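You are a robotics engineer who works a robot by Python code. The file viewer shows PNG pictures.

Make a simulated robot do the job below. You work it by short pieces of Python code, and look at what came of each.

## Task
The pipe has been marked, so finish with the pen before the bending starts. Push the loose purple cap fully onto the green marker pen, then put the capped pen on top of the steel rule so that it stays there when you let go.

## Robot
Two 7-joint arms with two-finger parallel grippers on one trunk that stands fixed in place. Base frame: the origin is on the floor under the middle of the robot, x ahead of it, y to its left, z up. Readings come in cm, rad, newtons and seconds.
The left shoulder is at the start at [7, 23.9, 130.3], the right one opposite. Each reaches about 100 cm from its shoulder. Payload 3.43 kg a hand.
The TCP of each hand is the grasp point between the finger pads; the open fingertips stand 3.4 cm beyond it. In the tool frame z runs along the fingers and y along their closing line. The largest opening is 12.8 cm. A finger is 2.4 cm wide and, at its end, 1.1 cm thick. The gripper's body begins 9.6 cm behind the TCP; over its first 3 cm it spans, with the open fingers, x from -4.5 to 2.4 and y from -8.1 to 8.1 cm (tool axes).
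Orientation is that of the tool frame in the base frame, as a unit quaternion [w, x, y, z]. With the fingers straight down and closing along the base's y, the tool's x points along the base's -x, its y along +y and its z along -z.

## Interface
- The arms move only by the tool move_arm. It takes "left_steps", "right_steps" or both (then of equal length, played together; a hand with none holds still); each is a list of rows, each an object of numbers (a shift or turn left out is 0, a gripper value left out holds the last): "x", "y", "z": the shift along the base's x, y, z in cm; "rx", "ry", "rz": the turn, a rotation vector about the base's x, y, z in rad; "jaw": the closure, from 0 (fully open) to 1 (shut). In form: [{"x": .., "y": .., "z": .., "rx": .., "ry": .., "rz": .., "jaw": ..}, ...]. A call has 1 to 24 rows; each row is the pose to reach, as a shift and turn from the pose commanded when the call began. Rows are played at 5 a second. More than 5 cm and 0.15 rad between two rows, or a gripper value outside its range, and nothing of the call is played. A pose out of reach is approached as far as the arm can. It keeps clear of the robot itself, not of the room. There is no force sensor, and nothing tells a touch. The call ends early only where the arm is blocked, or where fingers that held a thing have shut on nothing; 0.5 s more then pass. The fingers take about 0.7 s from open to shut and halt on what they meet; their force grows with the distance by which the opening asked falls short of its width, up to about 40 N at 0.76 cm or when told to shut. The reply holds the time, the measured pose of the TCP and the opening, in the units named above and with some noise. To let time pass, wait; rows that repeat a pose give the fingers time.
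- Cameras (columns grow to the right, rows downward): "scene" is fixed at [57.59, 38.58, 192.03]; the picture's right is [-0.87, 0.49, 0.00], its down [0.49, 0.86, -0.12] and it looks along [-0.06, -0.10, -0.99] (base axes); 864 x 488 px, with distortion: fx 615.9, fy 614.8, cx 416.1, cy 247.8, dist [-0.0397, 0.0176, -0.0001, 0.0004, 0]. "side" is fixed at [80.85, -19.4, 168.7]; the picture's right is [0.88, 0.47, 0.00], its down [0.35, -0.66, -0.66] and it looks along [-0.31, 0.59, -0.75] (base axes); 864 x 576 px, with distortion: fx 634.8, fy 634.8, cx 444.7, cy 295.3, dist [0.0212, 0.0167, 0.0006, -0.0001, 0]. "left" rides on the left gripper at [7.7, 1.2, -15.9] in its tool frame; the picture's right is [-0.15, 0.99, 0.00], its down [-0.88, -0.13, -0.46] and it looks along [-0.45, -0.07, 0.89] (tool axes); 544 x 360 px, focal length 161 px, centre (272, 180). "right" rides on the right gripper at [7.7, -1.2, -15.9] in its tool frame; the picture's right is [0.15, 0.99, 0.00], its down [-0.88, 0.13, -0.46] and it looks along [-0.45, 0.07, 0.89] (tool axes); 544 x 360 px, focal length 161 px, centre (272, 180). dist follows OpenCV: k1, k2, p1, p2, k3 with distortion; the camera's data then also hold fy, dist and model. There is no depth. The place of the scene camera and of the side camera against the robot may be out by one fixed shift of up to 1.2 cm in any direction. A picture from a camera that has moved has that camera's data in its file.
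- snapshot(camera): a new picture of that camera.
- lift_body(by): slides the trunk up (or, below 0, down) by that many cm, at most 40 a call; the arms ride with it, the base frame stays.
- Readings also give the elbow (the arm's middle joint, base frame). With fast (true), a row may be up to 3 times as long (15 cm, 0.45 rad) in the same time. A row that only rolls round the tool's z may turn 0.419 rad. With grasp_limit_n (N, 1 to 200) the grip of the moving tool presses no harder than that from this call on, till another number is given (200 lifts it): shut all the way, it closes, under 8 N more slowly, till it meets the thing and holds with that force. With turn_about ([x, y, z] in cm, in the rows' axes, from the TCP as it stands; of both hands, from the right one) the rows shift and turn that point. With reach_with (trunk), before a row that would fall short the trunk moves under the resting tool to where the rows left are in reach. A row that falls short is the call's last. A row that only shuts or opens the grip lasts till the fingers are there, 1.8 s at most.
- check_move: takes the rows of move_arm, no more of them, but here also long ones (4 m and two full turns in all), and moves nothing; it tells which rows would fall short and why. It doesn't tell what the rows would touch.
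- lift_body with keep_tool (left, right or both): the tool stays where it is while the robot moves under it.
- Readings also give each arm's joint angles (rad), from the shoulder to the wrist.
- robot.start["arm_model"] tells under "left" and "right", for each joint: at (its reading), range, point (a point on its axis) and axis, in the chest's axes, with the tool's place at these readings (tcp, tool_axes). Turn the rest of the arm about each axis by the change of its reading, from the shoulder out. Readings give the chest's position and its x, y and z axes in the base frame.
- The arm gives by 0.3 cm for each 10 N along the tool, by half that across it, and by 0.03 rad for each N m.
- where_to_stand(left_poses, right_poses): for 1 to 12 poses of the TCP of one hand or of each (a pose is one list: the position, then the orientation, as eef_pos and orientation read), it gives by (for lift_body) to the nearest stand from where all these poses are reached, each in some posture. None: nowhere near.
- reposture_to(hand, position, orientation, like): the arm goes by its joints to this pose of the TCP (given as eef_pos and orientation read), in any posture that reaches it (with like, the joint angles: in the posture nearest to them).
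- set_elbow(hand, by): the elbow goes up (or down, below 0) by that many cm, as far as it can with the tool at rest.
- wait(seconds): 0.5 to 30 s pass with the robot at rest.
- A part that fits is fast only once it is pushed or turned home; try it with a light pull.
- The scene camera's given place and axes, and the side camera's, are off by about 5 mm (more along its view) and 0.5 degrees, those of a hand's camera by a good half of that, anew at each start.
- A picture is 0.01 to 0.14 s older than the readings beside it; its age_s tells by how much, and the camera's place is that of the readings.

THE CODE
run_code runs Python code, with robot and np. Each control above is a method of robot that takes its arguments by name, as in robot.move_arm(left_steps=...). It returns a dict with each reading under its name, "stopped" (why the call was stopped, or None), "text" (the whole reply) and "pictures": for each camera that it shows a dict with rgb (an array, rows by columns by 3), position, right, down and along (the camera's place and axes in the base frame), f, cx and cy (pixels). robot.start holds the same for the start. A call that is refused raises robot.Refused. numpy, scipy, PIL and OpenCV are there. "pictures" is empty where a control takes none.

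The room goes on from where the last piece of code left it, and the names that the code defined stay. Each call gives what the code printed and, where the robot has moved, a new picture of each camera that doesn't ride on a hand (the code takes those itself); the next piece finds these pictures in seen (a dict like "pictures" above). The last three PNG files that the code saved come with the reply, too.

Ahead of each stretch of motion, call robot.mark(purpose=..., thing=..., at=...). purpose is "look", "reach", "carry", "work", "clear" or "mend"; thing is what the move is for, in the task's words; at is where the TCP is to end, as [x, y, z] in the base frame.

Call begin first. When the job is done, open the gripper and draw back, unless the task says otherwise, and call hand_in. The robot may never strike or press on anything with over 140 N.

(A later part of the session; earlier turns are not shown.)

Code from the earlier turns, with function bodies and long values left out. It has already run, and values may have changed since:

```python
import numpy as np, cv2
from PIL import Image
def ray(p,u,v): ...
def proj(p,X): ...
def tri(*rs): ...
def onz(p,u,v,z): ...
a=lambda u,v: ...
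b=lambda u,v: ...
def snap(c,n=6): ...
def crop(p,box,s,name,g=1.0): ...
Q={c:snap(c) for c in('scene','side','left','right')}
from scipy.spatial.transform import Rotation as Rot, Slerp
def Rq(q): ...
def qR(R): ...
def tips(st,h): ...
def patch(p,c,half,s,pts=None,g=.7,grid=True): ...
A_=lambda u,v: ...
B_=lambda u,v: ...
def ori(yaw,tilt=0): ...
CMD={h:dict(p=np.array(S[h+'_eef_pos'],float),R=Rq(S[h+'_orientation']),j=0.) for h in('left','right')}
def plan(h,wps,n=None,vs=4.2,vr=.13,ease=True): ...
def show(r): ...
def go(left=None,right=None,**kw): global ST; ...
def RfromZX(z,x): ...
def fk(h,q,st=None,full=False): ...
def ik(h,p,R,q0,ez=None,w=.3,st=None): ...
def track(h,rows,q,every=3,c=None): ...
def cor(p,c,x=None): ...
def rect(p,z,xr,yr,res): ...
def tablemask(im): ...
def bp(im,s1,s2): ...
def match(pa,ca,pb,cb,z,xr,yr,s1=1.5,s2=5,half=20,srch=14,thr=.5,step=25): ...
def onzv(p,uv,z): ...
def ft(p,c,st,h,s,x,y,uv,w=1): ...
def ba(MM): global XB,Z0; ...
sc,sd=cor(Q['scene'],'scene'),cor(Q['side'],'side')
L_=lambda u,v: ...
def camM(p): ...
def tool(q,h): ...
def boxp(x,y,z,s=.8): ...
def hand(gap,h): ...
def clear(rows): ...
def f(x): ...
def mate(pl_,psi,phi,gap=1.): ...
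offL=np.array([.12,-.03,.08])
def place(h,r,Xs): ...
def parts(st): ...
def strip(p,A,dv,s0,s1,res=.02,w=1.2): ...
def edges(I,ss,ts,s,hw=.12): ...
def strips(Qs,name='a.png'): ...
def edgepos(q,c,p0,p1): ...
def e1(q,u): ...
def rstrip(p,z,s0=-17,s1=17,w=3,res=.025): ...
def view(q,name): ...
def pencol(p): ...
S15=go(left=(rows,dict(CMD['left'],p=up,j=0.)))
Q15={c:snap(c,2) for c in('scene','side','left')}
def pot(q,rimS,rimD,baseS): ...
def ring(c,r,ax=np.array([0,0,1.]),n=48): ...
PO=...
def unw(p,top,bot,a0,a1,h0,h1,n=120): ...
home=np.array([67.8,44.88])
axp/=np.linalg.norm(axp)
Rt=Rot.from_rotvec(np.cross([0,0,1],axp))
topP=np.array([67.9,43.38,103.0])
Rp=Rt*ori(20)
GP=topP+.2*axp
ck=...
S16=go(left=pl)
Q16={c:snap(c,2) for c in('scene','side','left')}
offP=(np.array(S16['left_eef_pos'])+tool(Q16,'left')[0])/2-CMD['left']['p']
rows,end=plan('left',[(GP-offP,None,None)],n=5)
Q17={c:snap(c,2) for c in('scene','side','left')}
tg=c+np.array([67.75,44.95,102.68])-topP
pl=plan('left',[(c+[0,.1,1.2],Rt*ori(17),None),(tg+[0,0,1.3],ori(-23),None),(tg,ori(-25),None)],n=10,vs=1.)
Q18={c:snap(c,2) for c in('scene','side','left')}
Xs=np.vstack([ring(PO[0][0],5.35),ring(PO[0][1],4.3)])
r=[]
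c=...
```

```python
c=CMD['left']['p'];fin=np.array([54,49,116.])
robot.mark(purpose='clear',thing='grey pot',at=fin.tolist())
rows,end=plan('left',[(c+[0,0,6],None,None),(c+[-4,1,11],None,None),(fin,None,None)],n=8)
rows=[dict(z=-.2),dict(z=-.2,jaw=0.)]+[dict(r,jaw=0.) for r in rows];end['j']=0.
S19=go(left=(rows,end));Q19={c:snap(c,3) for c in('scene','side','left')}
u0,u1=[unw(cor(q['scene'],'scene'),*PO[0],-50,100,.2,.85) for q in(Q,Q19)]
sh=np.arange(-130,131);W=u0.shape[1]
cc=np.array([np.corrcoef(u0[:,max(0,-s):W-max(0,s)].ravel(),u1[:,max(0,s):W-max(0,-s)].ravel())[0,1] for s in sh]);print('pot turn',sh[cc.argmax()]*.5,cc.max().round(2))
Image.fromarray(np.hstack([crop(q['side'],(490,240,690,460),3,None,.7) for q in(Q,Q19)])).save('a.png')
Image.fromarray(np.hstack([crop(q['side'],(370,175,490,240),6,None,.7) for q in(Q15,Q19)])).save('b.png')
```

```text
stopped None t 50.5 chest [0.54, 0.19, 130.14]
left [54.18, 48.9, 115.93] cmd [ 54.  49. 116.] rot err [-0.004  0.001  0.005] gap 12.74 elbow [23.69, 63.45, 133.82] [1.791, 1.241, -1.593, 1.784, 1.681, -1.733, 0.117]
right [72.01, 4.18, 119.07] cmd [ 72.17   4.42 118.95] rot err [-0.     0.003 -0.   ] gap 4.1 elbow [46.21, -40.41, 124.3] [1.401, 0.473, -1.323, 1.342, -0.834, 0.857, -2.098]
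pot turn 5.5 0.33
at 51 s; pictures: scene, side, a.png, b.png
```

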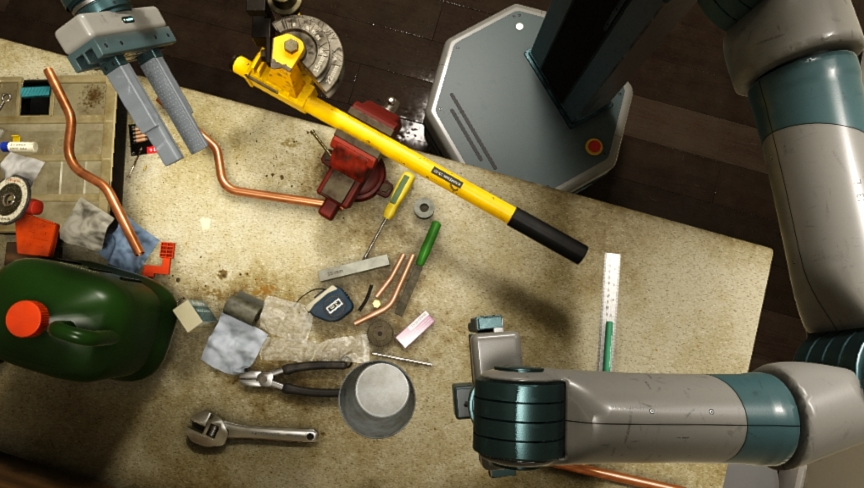

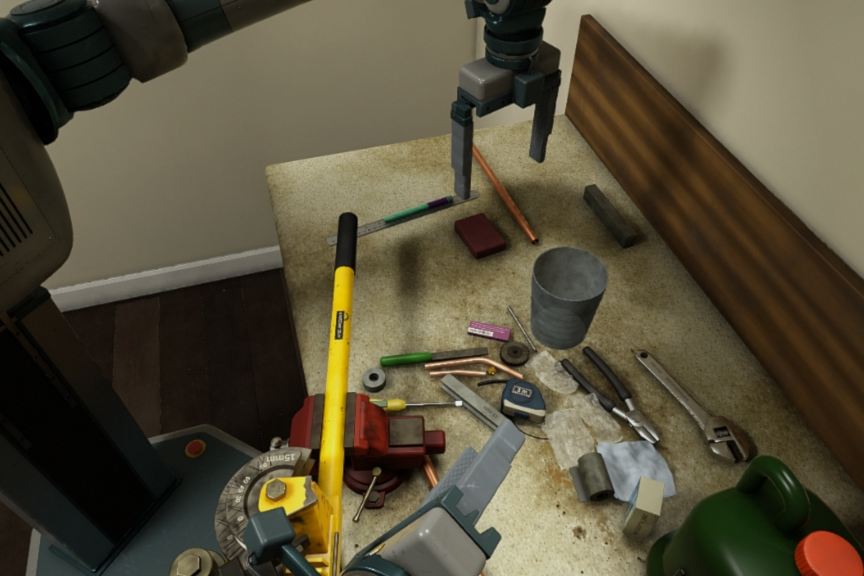

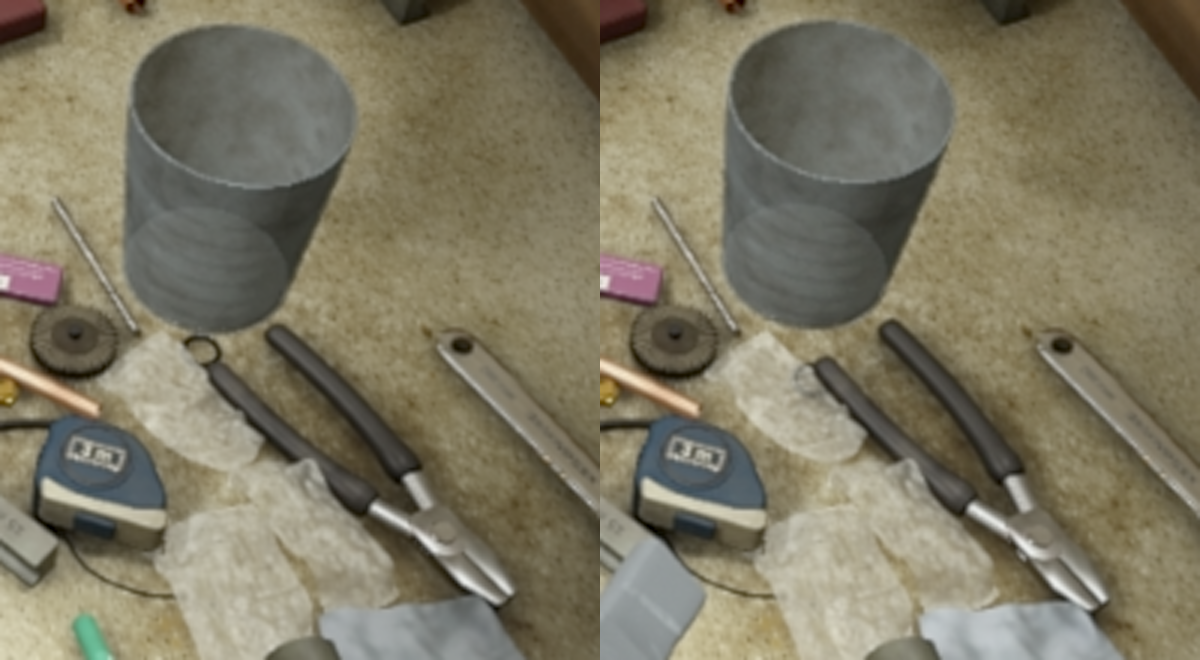

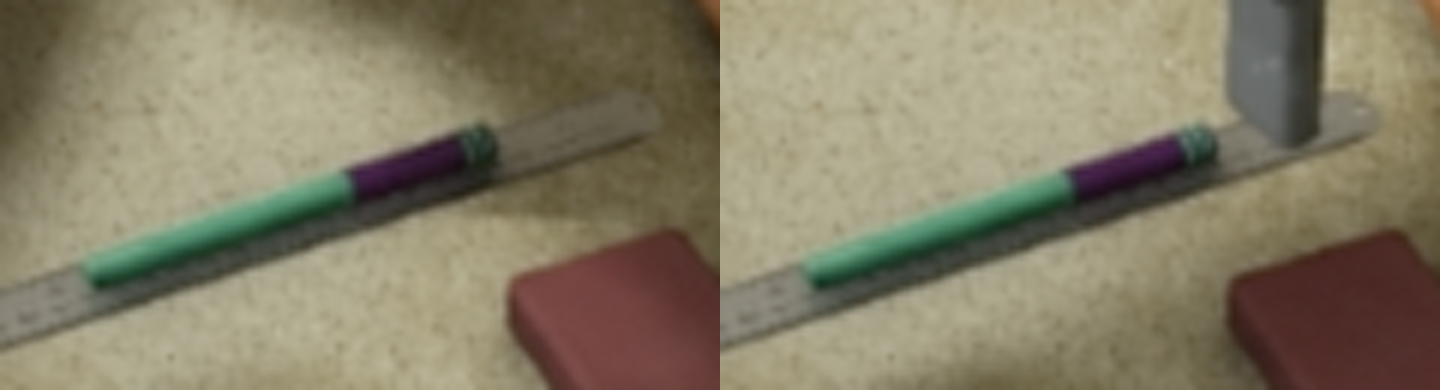

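Request:
hand_in()

```text
Handed in.
```

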